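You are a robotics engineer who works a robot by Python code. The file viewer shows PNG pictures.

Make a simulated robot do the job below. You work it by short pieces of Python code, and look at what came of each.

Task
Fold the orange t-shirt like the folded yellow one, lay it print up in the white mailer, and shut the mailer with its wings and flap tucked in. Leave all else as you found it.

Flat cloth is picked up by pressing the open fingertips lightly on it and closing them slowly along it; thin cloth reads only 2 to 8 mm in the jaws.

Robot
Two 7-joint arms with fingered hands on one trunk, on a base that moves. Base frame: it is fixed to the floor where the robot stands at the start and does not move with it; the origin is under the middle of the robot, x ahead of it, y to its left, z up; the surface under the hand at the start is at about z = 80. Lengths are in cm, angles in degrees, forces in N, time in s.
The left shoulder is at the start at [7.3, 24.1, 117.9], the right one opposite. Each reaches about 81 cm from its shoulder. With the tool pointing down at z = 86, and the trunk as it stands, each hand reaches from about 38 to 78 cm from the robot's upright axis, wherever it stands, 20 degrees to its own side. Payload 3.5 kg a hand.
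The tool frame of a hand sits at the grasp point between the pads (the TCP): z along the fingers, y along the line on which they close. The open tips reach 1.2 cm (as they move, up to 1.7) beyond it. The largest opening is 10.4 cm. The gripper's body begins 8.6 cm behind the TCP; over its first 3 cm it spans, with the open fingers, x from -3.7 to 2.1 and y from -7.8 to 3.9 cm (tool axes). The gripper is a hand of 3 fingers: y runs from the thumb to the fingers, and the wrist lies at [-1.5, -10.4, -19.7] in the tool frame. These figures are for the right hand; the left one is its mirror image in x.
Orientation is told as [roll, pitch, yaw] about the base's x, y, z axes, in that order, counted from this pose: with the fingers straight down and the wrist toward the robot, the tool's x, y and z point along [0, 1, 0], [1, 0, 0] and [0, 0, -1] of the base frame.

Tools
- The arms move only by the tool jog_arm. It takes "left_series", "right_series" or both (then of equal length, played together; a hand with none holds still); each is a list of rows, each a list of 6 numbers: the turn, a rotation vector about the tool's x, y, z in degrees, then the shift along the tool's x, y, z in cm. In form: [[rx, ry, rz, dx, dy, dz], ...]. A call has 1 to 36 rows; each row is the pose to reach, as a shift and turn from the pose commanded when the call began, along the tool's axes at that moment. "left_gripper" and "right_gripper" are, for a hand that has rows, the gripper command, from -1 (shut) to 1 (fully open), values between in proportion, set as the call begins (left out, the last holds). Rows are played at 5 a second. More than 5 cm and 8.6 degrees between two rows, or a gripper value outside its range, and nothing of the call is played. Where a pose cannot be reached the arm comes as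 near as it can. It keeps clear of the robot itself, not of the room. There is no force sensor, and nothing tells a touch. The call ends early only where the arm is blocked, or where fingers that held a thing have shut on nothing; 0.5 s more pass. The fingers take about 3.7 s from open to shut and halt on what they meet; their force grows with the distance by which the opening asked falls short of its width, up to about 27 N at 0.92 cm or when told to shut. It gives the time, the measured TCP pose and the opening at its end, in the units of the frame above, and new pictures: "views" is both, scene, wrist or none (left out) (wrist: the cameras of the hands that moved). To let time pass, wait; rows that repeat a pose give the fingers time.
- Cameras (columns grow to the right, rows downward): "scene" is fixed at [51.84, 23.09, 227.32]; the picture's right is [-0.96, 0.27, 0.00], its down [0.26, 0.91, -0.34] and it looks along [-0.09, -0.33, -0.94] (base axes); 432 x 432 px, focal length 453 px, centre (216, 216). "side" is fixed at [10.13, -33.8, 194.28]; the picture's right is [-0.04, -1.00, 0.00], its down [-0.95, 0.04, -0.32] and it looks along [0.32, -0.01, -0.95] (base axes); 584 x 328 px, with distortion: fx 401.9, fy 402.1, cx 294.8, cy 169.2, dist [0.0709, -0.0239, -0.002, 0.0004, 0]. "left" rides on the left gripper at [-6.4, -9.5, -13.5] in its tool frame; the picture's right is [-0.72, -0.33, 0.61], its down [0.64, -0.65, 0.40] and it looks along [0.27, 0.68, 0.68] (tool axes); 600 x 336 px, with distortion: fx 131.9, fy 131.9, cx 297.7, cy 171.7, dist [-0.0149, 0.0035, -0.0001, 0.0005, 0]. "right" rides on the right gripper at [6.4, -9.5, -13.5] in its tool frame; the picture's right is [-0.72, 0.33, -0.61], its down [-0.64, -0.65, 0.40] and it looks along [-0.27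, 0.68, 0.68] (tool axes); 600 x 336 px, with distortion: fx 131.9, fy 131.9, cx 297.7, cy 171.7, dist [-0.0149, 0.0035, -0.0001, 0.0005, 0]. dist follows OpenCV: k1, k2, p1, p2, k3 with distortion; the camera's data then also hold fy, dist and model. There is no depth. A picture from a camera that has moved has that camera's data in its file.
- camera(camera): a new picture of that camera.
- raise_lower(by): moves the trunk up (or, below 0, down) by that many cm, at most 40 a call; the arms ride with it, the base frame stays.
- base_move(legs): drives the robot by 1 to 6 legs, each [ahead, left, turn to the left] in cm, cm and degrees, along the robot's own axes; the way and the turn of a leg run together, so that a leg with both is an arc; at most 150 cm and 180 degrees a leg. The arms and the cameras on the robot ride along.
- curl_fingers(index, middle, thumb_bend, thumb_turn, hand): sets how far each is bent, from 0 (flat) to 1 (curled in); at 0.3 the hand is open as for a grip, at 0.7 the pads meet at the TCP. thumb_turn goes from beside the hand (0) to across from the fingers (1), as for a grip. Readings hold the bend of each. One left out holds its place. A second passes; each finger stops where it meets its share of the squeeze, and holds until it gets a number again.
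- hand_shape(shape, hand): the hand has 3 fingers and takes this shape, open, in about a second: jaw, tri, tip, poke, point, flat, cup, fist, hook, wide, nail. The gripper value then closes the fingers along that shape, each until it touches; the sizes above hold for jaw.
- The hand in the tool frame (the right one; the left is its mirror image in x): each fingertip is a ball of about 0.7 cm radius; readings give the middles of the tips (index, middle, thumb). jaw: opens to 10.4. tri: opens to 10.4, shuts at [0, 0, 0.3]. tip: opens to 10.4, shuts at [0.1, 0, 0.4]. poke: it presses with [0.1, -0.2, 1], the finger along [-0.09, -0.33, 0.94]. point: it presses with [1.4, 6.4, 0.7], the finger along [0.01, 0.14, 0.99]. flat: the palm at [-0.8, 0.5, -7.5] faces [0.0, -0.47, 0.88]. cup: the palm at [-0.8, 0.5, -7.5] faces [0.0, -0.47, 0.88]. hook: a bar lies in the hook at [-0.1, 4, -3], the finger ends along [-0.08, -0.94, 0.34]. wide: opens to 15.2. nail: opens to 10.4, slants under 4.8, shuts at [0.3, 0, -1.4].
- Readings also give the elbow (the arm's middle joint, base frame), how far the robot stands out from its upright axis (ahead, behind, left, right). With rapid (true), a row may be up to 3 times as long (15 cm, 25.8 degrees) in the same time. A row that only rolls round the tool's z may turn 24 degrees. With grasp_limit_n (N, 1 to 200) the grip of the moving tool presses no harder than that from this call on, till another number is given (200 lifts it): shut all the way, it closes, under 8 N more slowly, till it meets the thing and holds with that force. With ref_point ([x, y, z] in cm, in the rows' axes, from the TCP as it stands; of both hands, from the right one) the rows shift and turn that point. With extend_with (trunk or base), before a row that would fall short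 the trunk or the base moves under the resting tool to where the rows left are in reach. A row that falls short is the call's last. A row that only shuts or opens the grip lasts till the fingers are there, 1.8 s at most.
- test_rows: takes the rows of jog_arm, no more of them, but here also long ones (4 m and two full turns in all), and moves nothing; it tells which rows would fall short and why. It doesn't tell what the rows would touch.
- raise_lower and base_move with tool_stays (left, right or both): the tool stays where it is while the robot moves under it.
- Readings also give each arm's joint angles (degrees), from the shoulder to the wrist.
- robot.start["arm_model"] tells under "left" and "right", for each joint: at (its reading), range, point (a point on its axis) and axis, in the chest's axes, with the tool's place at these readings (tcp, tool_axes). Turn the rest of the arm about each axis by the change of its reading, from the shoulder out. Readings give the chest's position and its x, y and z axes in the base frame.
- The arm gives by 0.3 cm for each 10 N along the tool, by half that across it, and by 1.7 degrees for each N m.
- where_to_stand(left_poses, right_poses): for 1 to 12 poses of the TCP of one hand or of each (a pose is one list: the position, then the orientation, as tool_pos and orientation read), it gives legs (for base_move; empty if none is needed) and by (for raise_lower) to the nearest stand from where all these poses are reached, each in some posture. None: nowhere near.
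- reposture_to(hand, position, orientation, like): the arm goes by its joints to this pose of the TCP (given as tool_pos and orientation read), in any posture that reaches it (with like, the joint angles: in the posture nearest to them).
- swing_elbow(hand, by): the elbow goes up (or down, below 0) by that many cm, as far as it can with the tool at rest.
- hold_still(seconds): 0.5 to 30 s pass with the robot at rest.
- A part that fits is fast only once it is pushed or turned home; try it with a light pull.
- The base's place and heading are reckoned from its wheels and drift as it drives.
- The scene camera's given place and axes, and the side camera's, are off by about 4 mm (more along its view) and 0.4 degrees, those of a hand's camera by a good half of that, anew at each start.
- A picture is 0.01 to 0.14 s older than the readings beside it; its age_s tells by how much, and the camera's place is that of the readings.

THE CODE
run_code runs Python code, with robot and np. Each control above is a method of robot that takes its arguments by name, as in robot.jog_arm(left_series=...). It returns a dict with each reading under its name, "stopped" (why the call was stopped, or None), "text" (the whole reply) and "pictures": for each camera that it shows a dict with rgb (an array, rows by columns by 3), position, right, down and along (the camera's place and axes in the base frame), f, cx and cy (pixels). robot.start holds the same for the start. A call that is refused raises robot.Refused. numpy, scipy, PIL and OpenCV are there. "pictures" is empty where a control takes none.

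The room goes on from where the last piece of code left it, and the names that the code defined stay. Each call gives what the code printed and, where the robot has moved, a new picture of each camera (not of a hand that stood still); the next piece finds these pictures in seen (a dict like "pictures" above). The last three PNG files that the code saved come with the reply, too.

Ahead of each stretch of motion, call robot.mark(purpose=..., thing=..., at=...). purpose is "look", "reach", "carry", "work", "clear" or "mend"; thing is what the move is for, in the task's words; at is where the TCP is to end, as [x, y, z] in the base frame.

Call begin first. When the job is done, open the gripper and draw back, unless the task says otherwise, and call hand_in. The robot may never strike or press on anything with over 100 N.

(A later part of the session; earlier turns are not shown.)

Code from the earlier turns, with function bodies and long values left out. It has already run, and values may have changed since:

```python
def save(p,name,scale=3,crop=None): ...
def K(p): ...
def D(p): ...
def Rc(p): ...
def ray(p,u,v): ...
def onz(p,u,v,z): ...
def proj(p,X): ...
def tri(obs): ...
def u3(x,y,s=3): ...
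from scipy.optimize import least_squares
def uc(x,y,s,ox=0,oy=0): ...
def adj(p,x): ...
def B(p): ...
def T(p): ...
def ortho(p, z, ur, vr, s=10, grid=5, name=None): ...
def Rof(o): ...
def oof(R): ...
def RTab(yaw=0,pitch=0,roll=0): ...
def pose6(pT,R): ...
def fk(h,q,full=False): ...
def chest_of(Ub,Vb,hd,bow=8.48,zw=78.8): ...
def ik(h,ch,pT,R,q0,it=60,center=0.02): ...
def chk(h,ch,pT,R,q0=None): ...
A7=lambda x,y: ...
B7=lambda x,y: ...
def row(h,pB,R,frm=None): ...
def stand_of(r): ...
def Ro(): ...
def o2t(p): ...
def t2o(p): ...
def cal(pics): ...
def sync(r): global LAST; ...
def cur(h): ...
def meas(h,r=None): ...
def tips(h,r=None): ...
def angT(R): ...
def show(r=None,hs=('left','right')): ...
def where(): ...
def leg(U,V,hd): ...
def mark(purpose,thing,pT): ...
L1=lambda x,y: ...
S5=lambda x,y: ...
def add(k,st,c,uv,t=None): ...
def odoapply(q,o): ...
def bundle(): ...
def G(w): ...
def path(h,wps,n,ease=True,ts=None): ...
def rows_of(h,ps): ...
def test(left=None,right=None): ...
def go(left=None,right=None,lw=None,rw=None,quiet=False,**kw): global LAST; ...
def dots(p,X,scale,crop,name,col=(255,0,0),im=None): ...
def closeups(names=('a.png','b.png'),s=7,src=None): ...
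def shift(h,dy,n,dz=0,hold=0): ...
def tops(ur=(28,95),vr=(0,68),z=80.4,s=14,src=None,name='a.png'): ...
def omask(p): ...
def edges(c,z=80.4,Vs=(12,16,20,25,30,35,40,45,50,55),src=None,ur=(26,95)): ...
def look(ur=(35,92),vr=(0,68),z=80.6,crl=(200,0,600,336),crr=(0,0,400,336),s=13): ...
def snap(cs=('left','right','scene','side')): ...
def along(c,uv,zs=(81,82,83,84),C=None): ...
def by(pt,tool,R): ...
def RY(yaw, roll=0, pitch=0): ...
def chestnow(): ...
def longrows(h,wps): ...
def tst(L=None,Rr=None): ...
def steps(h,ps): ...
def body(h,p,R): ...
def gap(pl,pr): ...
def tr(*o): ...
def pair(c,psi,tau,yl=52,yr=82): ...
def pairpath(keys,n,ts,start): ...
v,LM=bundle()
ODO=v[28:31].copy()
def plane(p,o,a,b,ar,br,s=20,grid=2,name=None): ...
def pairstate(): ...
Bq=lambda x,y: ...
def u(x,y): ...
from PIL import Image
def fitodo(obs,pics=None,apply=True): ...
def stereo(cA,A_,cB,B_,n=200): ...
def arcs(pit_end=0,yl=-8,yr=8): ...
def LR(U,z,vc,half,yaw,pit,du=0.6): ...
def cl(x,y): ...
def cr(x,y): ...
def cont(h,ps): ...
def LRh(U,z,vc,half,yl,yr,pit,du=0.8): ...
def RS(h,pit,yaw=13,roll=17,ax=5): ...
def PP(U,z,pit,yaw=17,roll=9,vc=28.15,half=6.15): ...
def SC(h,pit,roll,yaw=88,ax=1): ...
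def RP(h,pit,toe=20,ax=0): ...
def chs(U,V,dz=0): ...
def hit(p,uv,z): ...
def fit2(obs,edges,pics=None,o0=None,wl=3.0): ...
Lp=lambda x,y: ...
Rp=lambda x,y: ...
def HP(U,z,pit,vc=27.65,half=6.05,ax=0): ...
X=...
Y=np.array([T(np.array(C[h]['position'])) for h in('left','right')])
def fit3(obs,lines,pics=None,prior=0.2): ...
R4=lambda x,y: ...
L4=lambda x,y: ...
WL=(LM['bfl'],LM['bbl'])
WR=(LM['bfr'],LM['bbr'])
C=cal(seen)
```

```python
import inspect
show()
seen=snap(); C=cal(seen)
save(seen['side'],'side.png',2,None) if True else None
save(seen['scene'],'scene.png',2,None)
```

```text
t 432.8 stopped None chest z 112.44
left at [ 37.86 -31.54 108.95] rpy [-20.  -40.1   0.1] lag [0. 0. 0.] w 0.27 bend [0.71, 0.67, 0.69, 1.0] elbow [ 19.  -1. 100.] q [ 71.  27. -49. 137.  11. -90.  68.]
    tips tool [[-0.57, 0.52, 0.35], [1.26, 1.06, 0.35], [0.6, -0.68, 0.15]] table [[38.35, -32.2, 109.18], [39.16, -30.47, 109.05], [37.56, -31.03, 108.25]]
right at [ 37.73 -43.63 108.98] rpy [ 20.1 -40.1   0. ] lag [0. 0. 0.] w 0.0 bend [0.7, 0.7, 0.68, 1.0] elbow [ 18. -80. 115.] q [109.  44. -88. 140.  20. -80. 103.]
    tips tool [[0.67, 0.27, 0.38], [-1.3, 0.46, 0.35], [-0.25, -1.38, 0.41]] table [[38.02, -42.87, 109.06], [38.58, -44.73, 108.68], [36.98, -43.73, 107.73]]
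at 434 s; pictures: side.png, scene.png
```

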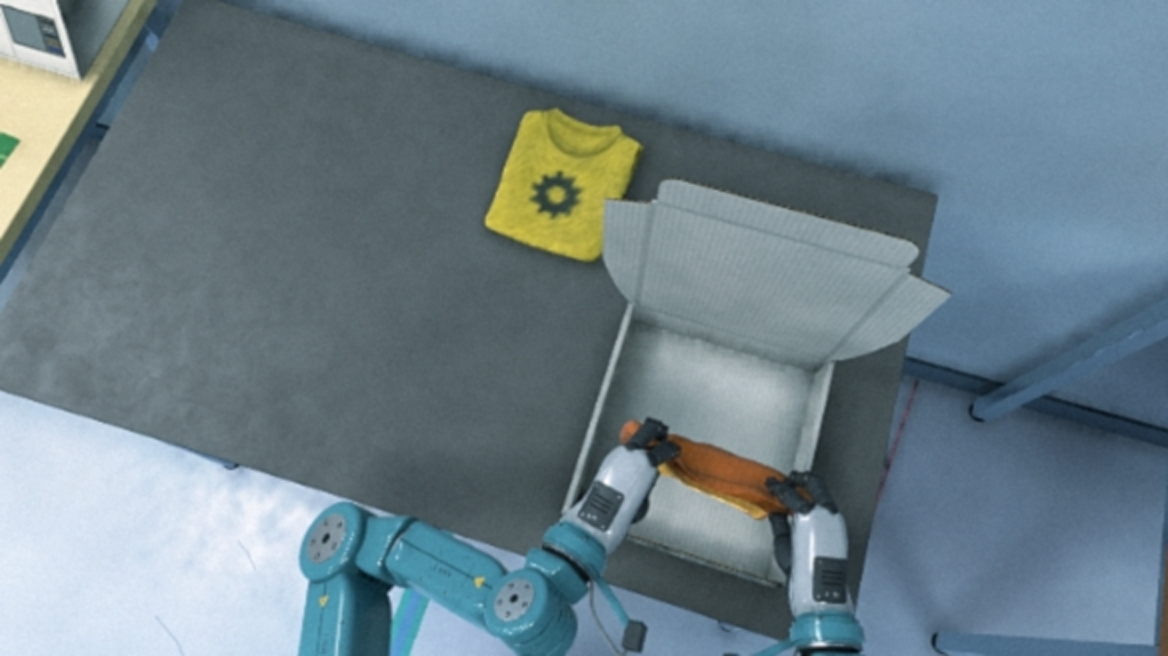

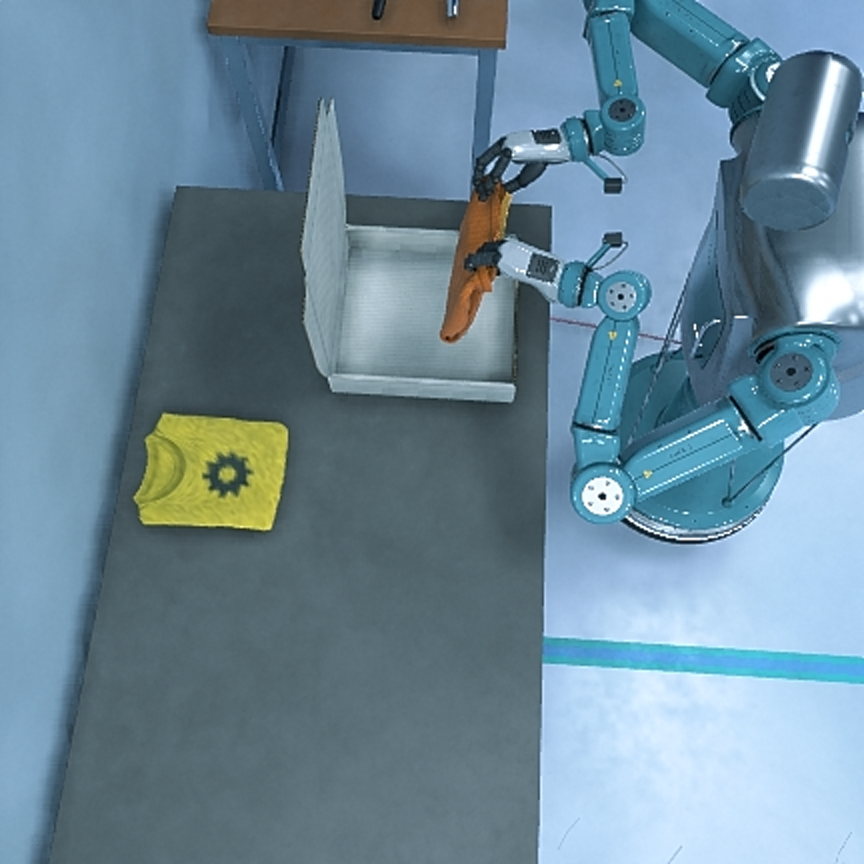

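```python
vc=-37.5
W=[HP(34.6,104,-26,vc,6.05,4),HP(34.2,99.3,-16,vc,6.05,5),HP(40,96.3,-8,vc,6.05,3),HP(47.5,91,2,vc,6.05,1),HP(52.3,86,9,vc,6.05,0),HP(54,83.2,12,vc,6.05,0)]
pl=path('left',[w[0] for w in W],24);pr=path('right',[w[1] for w in W],24)
print(steps('left',pl),steps('right',pr),gap(pl,pr));test(pl,pr)
save(seen['left'],'left.png',2,None);save(seen['right'],'right.png',2,None)
tops((15,70),(-60,-12),86.5,14,name='tops.png')
```

```text
(np.float64(2.45), np.float64(3.78)) (np.float64(2.36), np.float64(3.7)) [4.3 4.3 4.3 4.3 4.3 4.3 4.3 4.3 4.3 4.3 4.3 4.3 4.3 4.3 4.3 4.3 4.3 4.3 4.3 4.3 4.3 4.3 4.3 4.3]
['every row is in reach']
at 434 s; pictures: scene, side, left.png, right.png, tops.png
```

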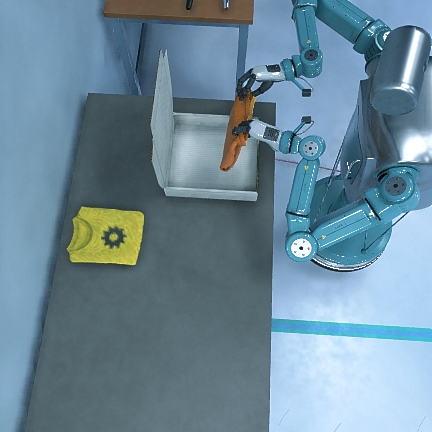

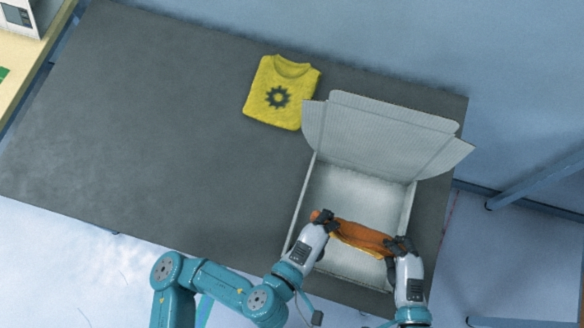

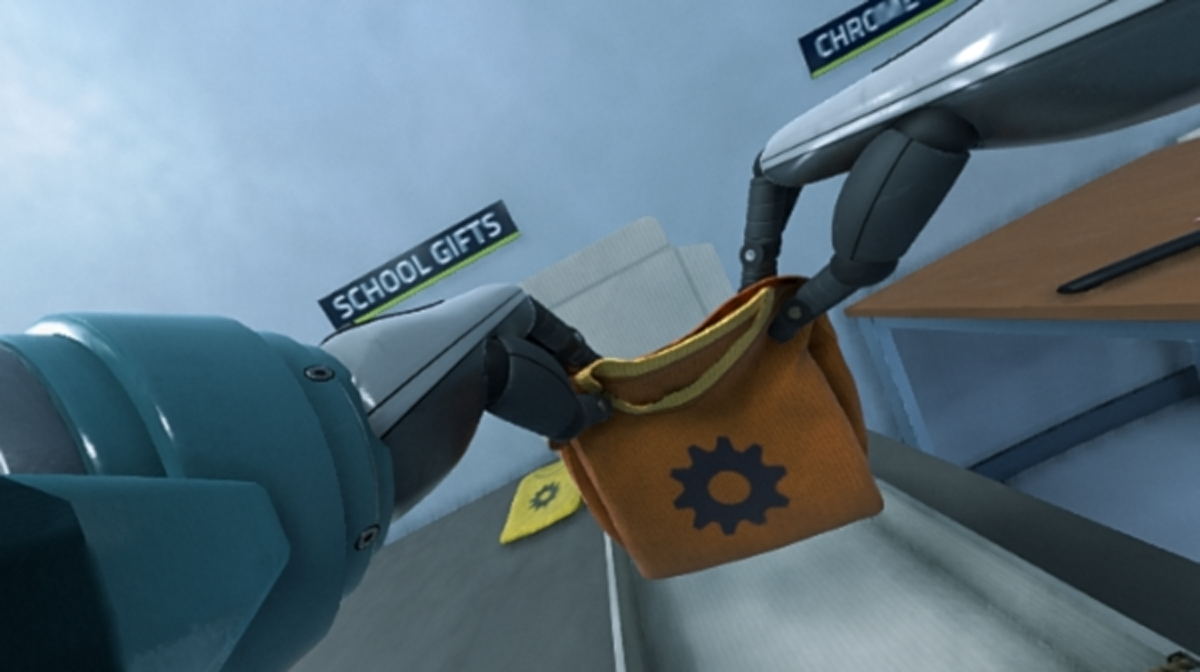

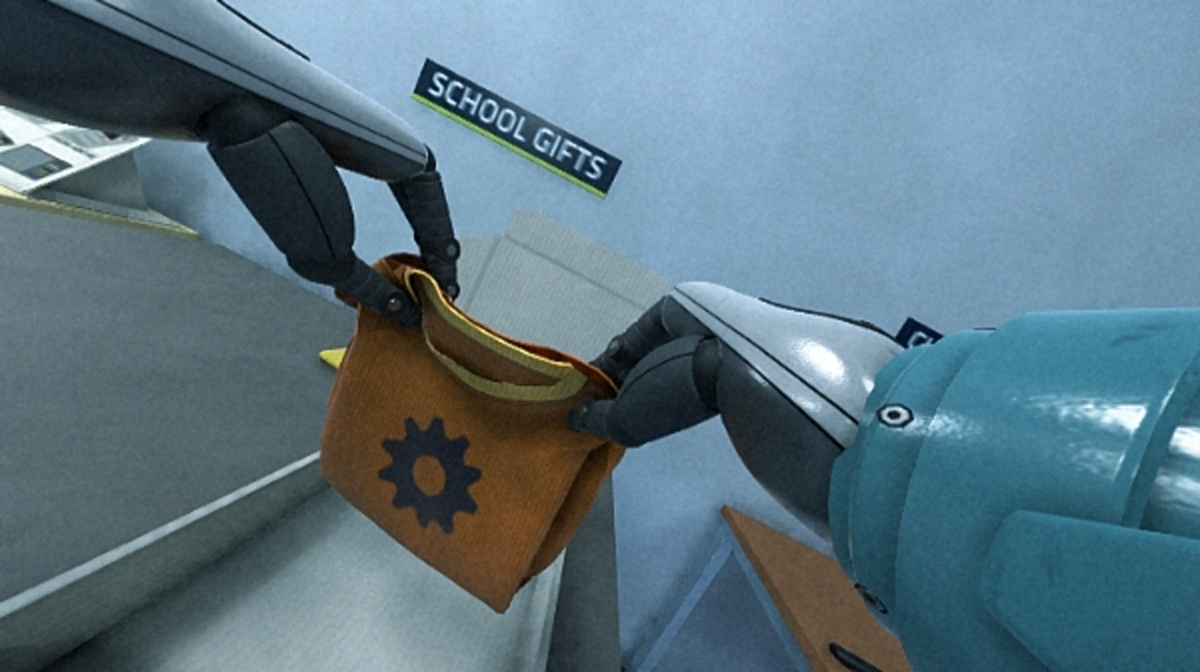

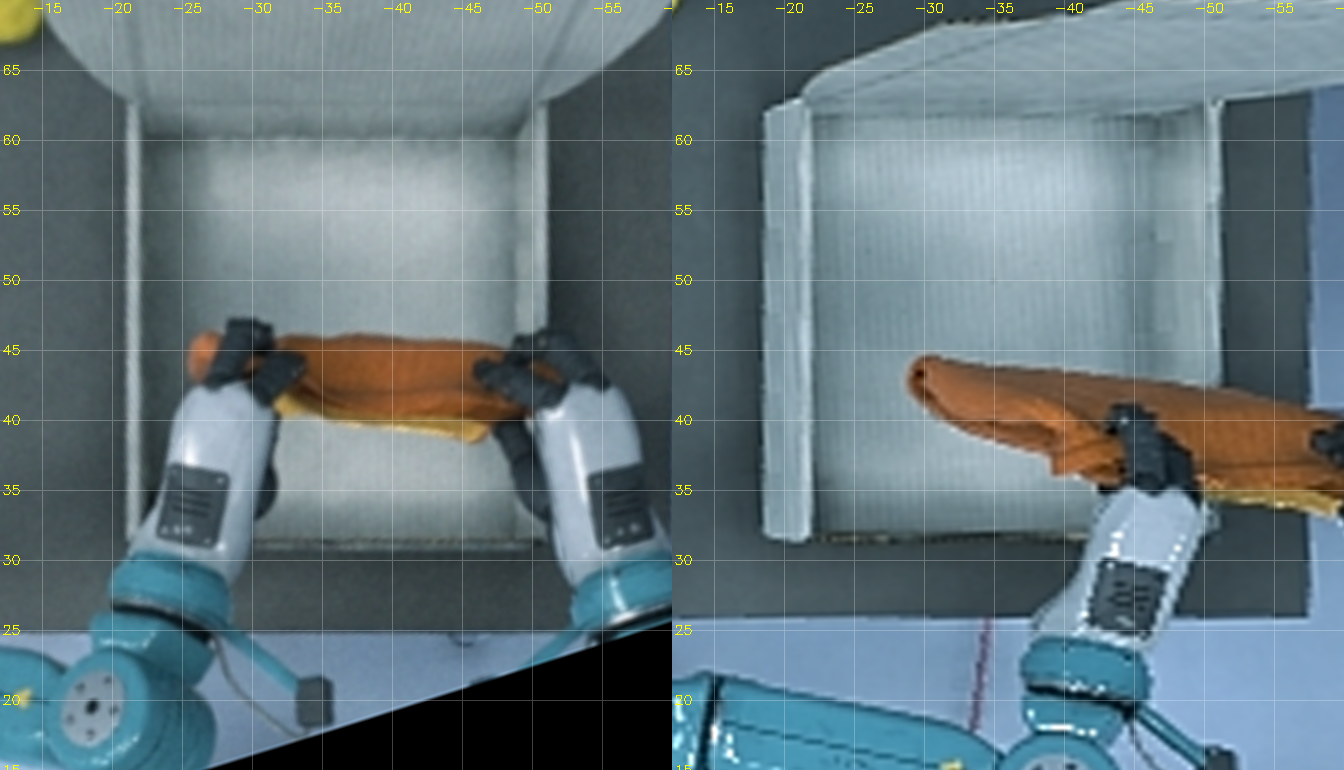

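```python
mark('carry','orange t-shirt',[54,-37.5,83.2])
W=[HP(36.4,105.5,-29,vc,6.05,3),HP(35.3,101,-18,vc,6.05,5)]
pl=path('left',[w[0] for w in W],9);pr=path('right',[w[1] for w in W],9)
print(steps('left',pl),steps('right',pr))
r=go(pl,pr)
seen=snap(); C=cal(seen)
save(seen['left'],'left.png',2,None);save(seen['right'],'right.png',2,None)
tops((15,70),(-60,-12),82,14,name='tops.png')
```

```text
(np.float64(1.21), np.float64(3.13)) (np.float64(1.18), np.float64(3.13))
t 436.5 stopped None chest z 112.44
left at [ 34.8  -31.59 100.99] rpy [-20. -18.   5.] lag [ 0.02 -0.12 -0.01] w 0.27 bend [0.71, 0.67, 0.69, 1.0] elbow [18. -3. 97.] q [  66.   22.  -48.  135.   21. -105.   73.]
    tips tool [[-0.57, 0.52, 0.35], [1.26, 1.06, 0.35], [0.6, -0.68, 0.15]] table [[35.39, -32.2, 101.02], [35.94, -30.42, 100.59], [34.21, -31.13, 100.45]]
right at [ 35.86 -43.64 100.99] rpy [ 20.1 -18.1   4.9] lag [ 0.03 -0.11 -0.01] w 0.0 bend [0.7, 0.71, 0.68, 1.0] elbow [ 18. -81. 114.] q [106.  47. -88. 135.  40. -70.  98.]
    tips tool [[0.55, 0.33, 0.3], [-1.27, 0.35, 0.4], [-0.11, -1.44, 0.4]] table [[36.15, -42.99, 101.0], [36.53, -44.64, 100.33], [34.62, -43.71, 100.15]]
at 438 s; pictures: scene, right, left, side, left.png, right.png, tops.png
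```

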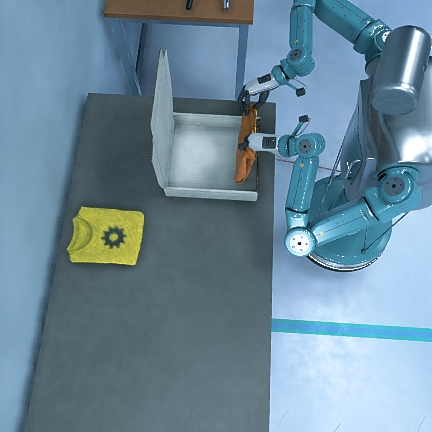

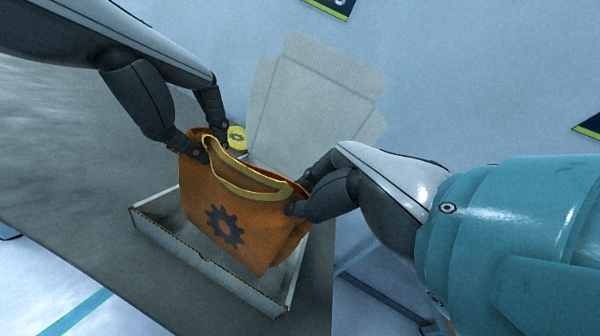

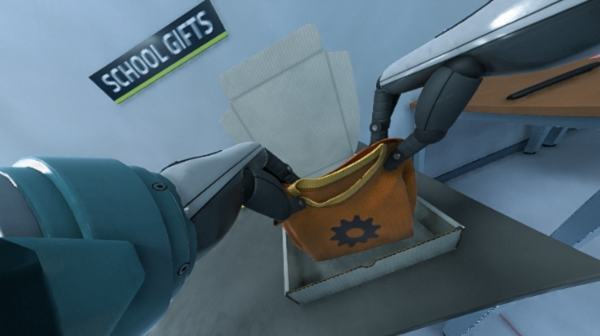

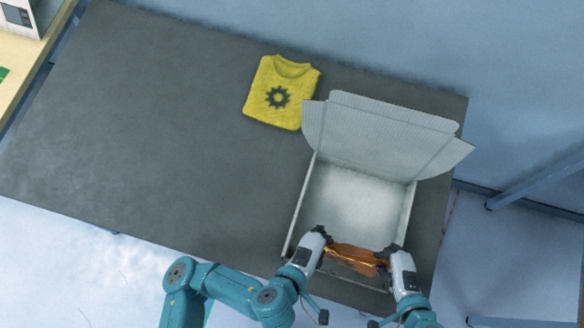

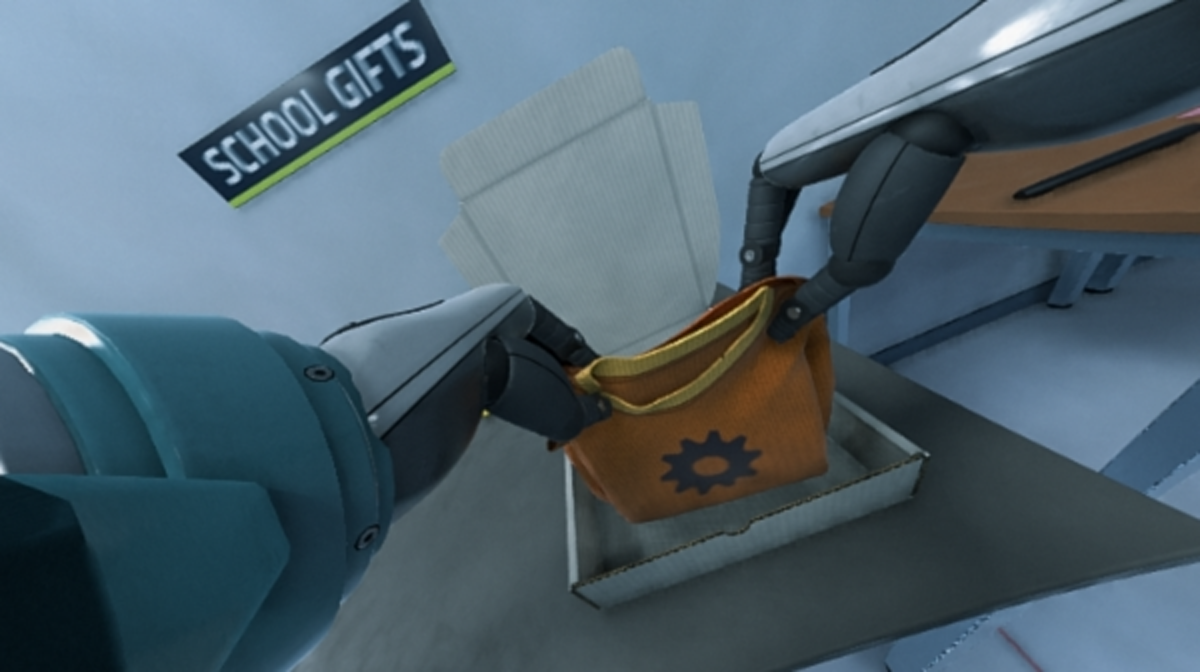

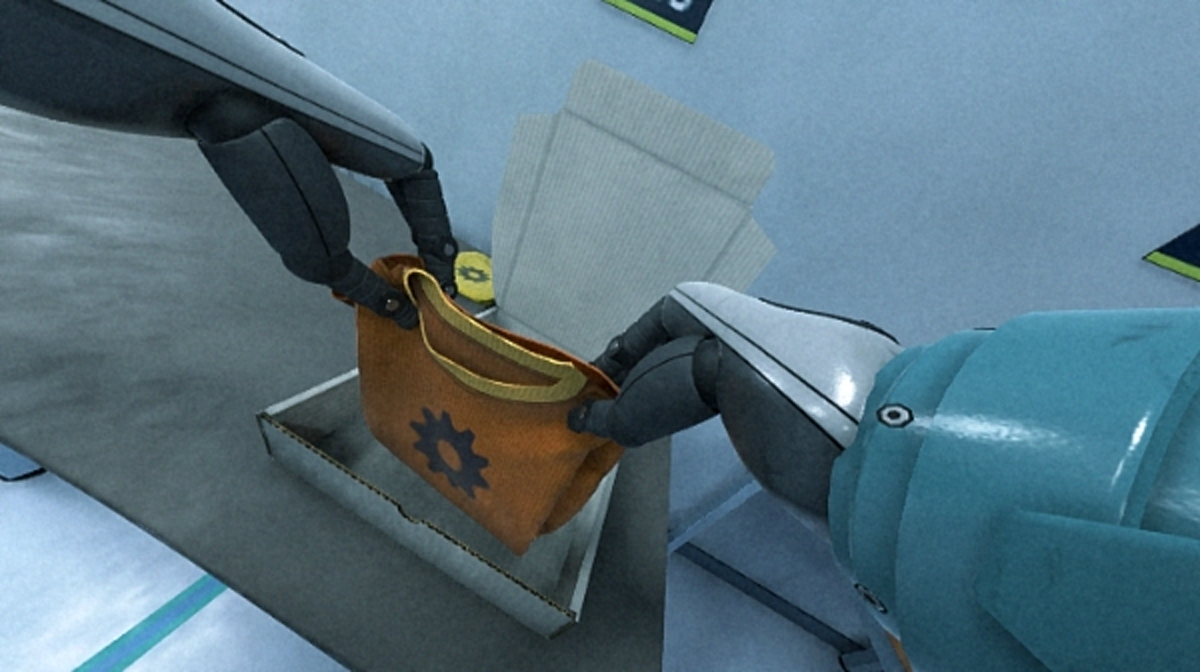

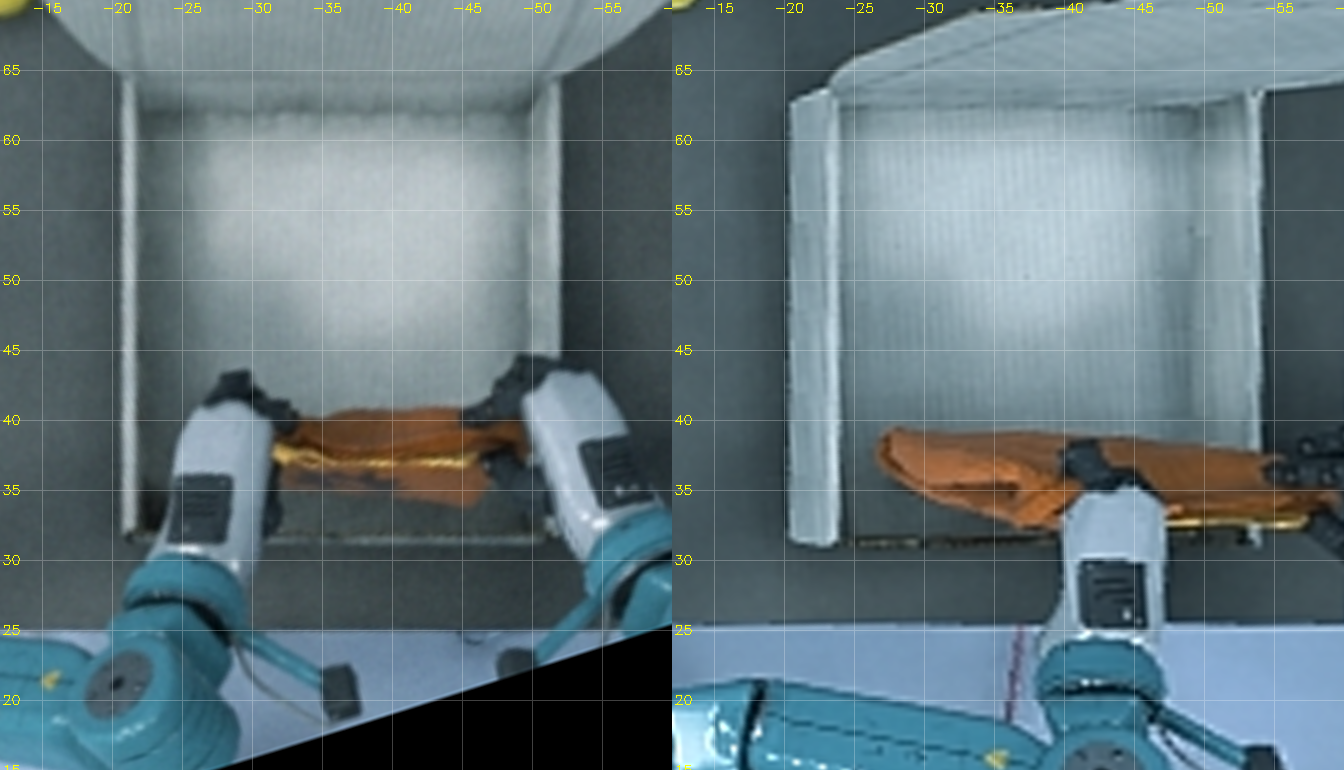

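```python
W=[HP(34.8,99.0,-12,vc,6.05,8),HP(39.5,96,-5,vc,6.05,6),HP(47,90.8,3,vc,6.05,2),HP(52.0,85.5,9,vc,6.05,0)]
pl=path('left',[w[0] for w in W],18);pr=path('right',[w[1] for w in W],18)
print(steps('left',pl),steps('right',pr))
if test(pl,pr):
    r=go(pl,pr)
    seen=snap(); C=cal(seen)
    save(seen['left'],'left.png',2,None);save(seen['right'],'right.png',2,None)
    tops((15,70),(-60,-12),82,14,name='tops.png')
```

```text
(np.float64(2.01), np.float64(2.28)) (np.float64(1.88), np.float64(2.17))
['every row is in reach']
t 441.6 stopped None chest z 112.48
left at [ 51.94 -31.57  85.54] rpy [-20.2   8.9  -0.2] lag [-0.06 -0.12  0.04] w 0.27 bend [0.71, 0.67, 0.69, 1.0] elbow [ 21. -10.  99.] q [ 71.   9. -44.  65.  41. -74.  42.]
    tips tool [[-0.57, 0.52, 0.35], [1.16, 1.09, 0.43], [0.6, -0.68, 0.15]] table [[52.43, -32.23, 85.33], [52.89, -30.63, 84.58], [51.21, -31.06, 85.3]]
right at [ 52.03 -43.66  85.44] rpy [20.   8.8 -0.1] lag [ 0.03 -0.11 -0.06] w 0.0 bend [0.7, 0.71, 0.68, 1.0] elbow [ 24. -70. 108.] q [ 94.  23. -92.  69.  74. -52.  60.]
    tips tool [[0.61, 0.19, 0.36], [-1.27, 0.35, 0.4], [-0.37, -1.48, 0.48]] table [[52.2, -42.96, 85.28], [52.25, -44.71, 84.59], [50.48, -43.84, 85.1]]
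at 442 s; pictures: scene, right, left, side, left.png, right.png, tops.png
```

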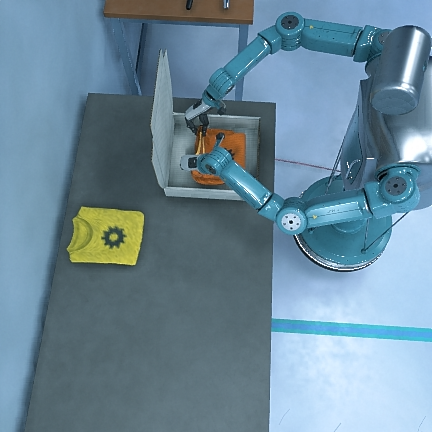

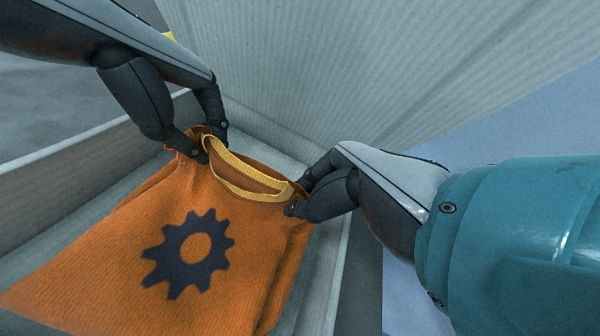

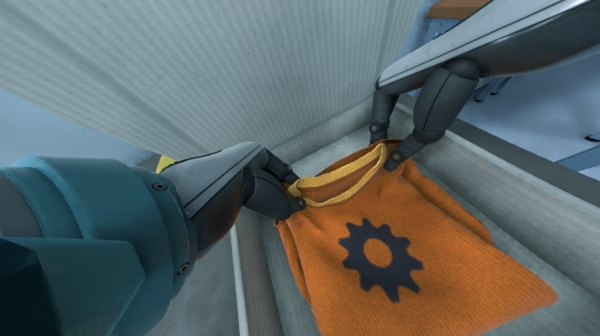

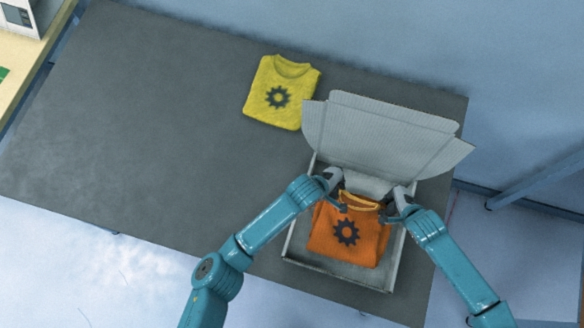

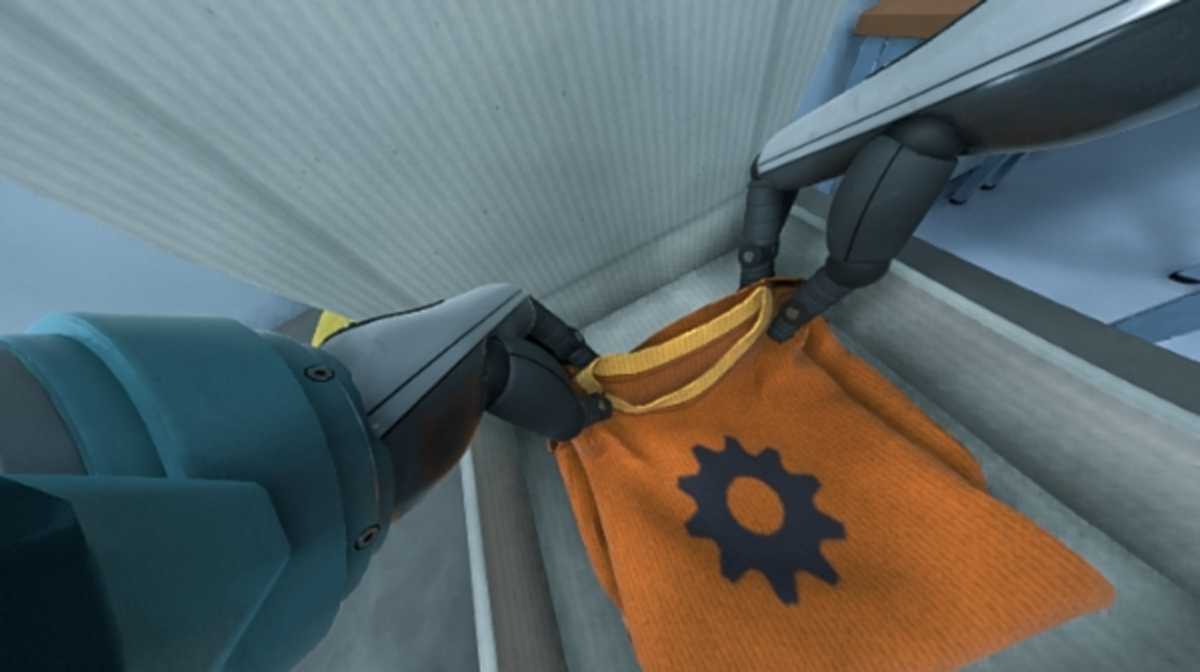

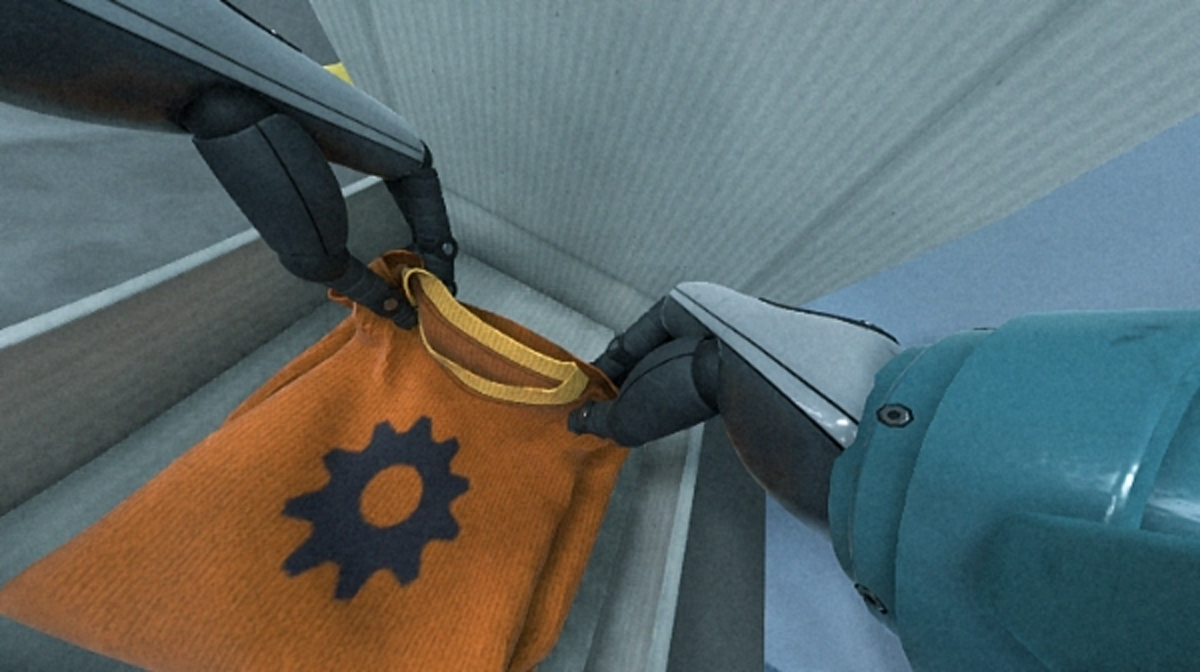

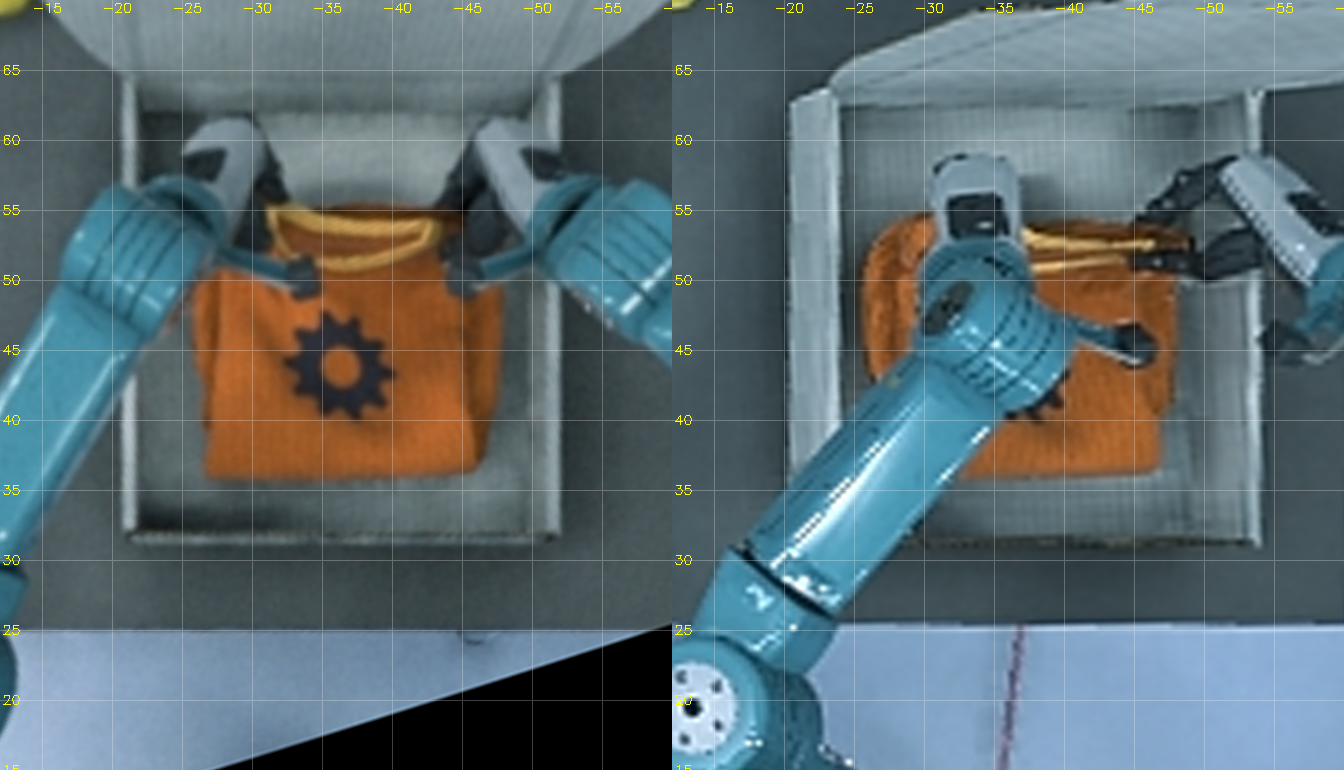

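```python
W=[HP(54.1,82.9,12,vc,6.05,0)]
pl=path('left',[w[0] for w in W],4);pr=path('right',[w[1] for w in W],4)
r=go(pl,pr,quiet=True)
mark('clear','orange t-shirt',[56,-37.5,86])
W=[HP(54.3,82.9,12,vc,6.05,0),HP(55.0,83.2,11,vc,6.05,0)]
pl=path('left',[w[0] for w in W],5);pr=path('right',[w[1] for w in W],5)
r=go(pl,pr,lw=3.2,rw=3.2)
seen=snap(); C=cal(seen)
save(seen['left'],'left.png',2,None);save(seen['right'],'right.png',2,None)
tops((15,70),(-60,-12),82,14,name='tops.png')
```

```text
t 444.9 stopped None chest z 112.48
left at [ 54.93 -31.53  83.25] rpy [-20.1  11.1  -0.1] lag [-0.07 -0.08  0.05] w 3.36 bend [0.57, 0.58, 0.56, 1.0] elbow [ 22. -13. 101.] q [ 77.   3. -43.  44.  44. -67.  33.]
    tips tool [[-0.56, 2.33, 0.37], [1.16, 2.37, 0.48], [-0.05, -2.39, 0.25]] table [[57.19, -32.19, 82.65], [57.1, -30.61, 81.96], [52.55, -31.66, 83.5]]
right at [ 55.02 -43.71  83.18] rpy [19.9 11.   0. ] lag [ 0.02 -0.16 -0.02] w 3.27 bend [0.58, 0.57, 0.57, 1.0] elbow [ 24. -66. 107.] q [ 92.  15. -89.  50.  80. -51.  46.]
    tips tool [[0.61, 2.27, 0.42], [-1.11, 2.29, 0.39], [-0.02, -2.41, 0.34]] table [[57.21, -42.99, 82.56], [57.12, -44.62, 82.01], [52.59, -43.61, 83.32]]
at 445 s; pictures: scene, right, left, side, left.png, right.png, tops.png
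```

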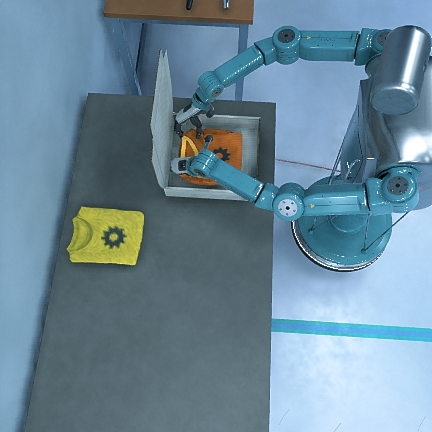

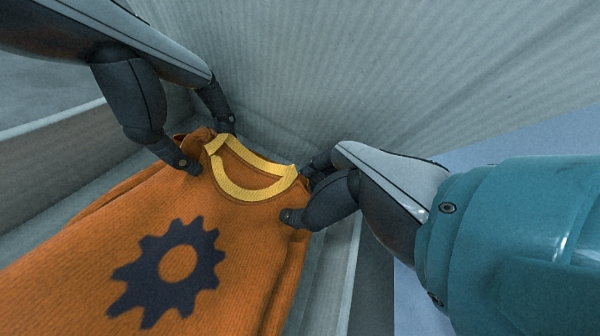

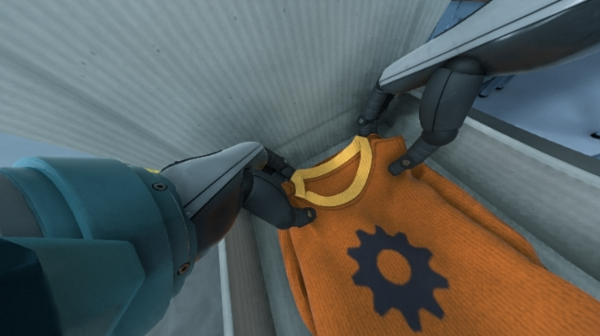

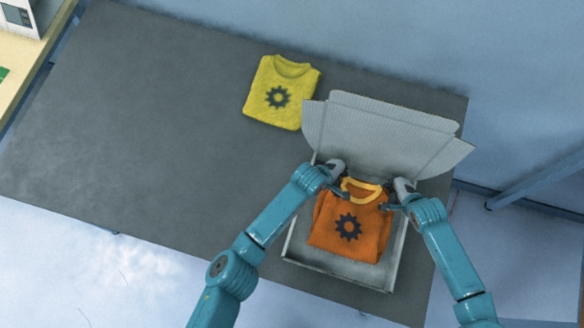

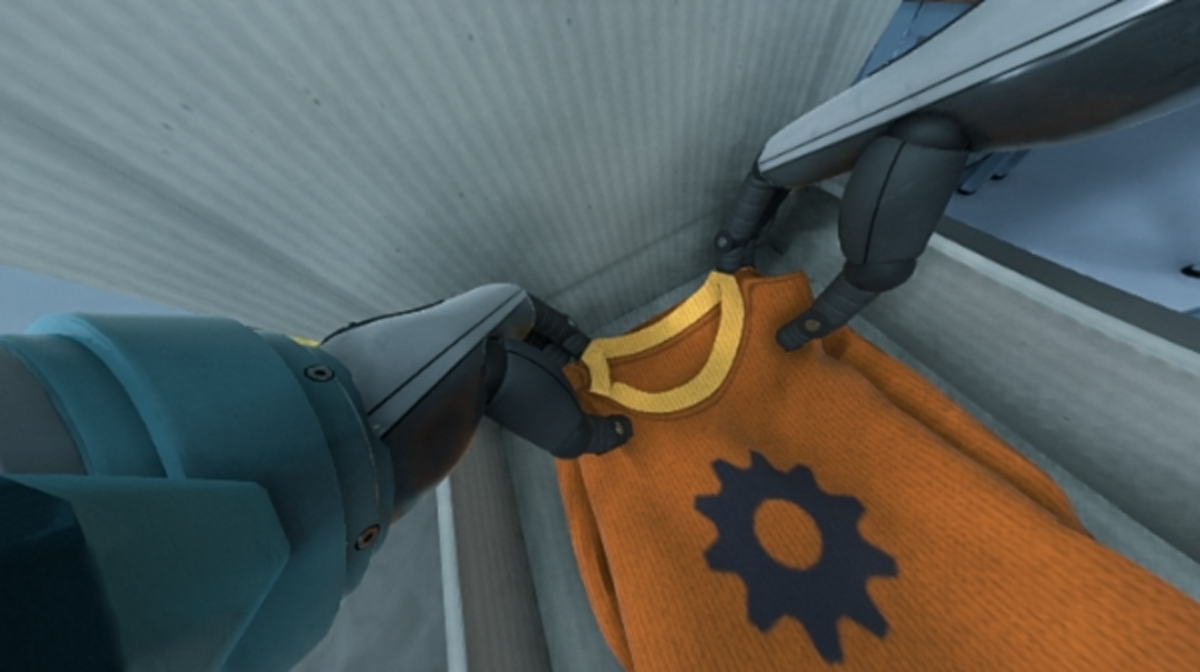

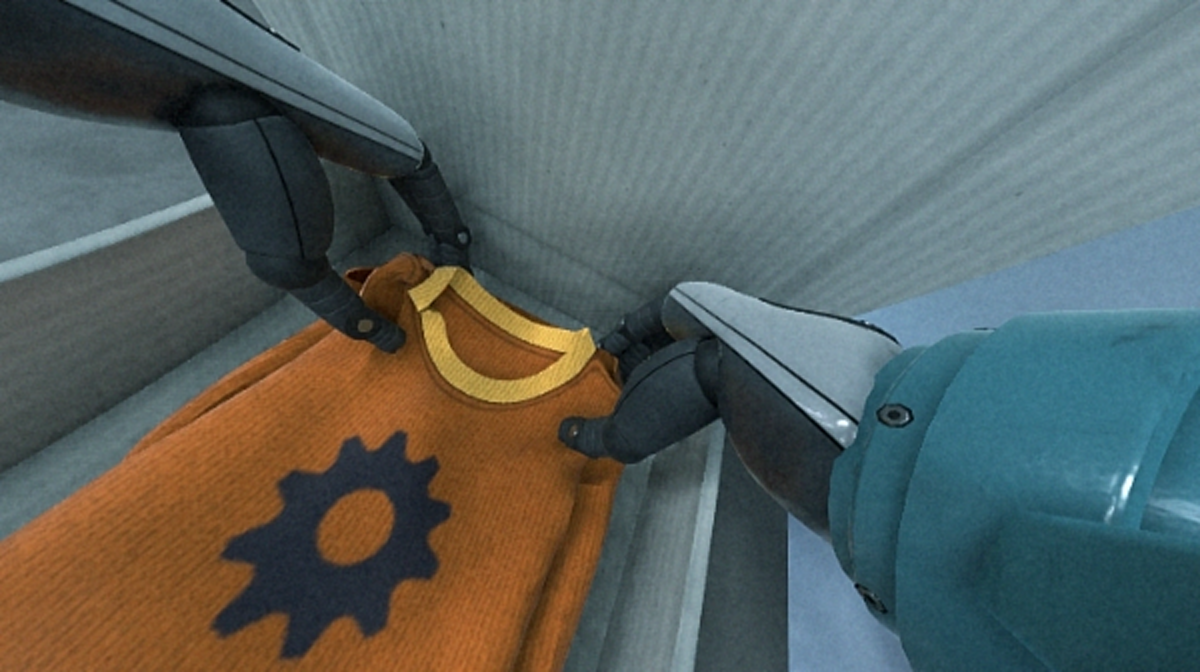

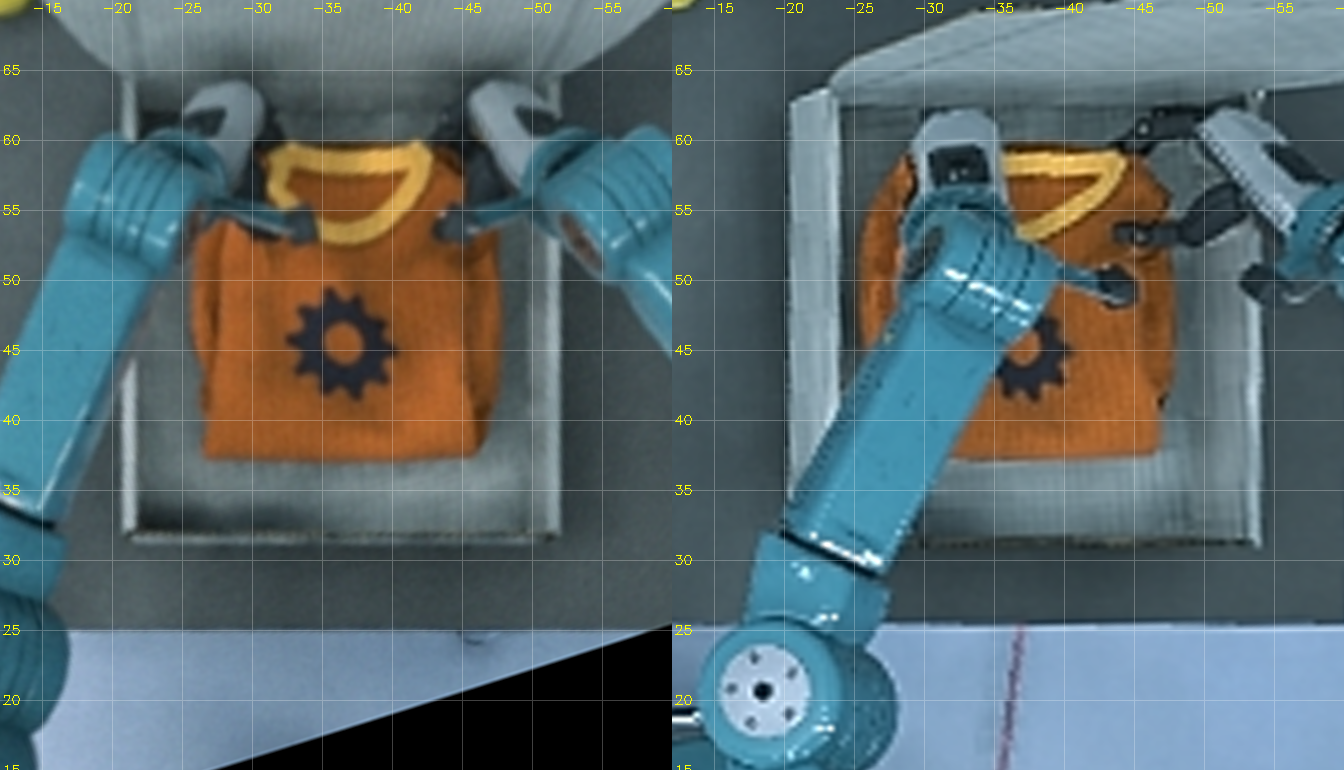

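```python
W=[HP(56.2,84.8,6,vc,6.3,0),HP(56.9,87,1,vc,6.8,0),HP(56.0,91,-4,vc,8.5,0)]
pl=path('left',[w[0] for w in W],9);pr=path('right',[w[1] for w in W],9)
if test(pl,pr):
    r=go(pl,pr)
    seen=snap(); C=cal(seen)
    save(seen['left'],'left.png',2,None);save(seen['right'],'right.png',2,None)
    tops((15,70),(-60,-12),82,14,name='tops.png')
```

```text
['every row is in reach']
t 447.4 stopped None chest z 112.4
left at [ 55.95 -29.06  91.03] rpy [-19.8  -3.9   0. ] lag [-0.05 -0.06  0.03] w 3.36 bend [0.58, 0.58, 0.56, 1.0] elbow [ 21.  -8. 100.] q [ 74.  14. -44.  69.  39. -67.  41.]
    tips tool [[-0.56, 2.33, 0.37], [1.16, 2.37, 0.48], [-0.05, -2.39, 0.25]] table [[58.29, -29.71, 91.03], [58.37, -28.13, 90.35], [53.58, -29.19, 90.65]]
right at [ 56.   -46.15  90.96] rpy [20.1 -3.9 -0.1] lag [-0.   -0.15 -0.04] w 3.27 bend [0.58, 0.58, 0.57, 1.0] elbow [ 23. -72. 110.] q [ 98.  28. -92.  73.  65. -46.  62.]
    tips tool [[0.61, 2.27, 0.42], [-1.11, 2.29, 0.39], [-0.02, -2.41, 0.34]] table [[58.28, -45.44, 90.93], [58.33, -47.06, 90.37], [53.62, -46.05, 90.47]]
at 447 s; pictures: scene, right, left, side, left.png, right.png, tops.png
```

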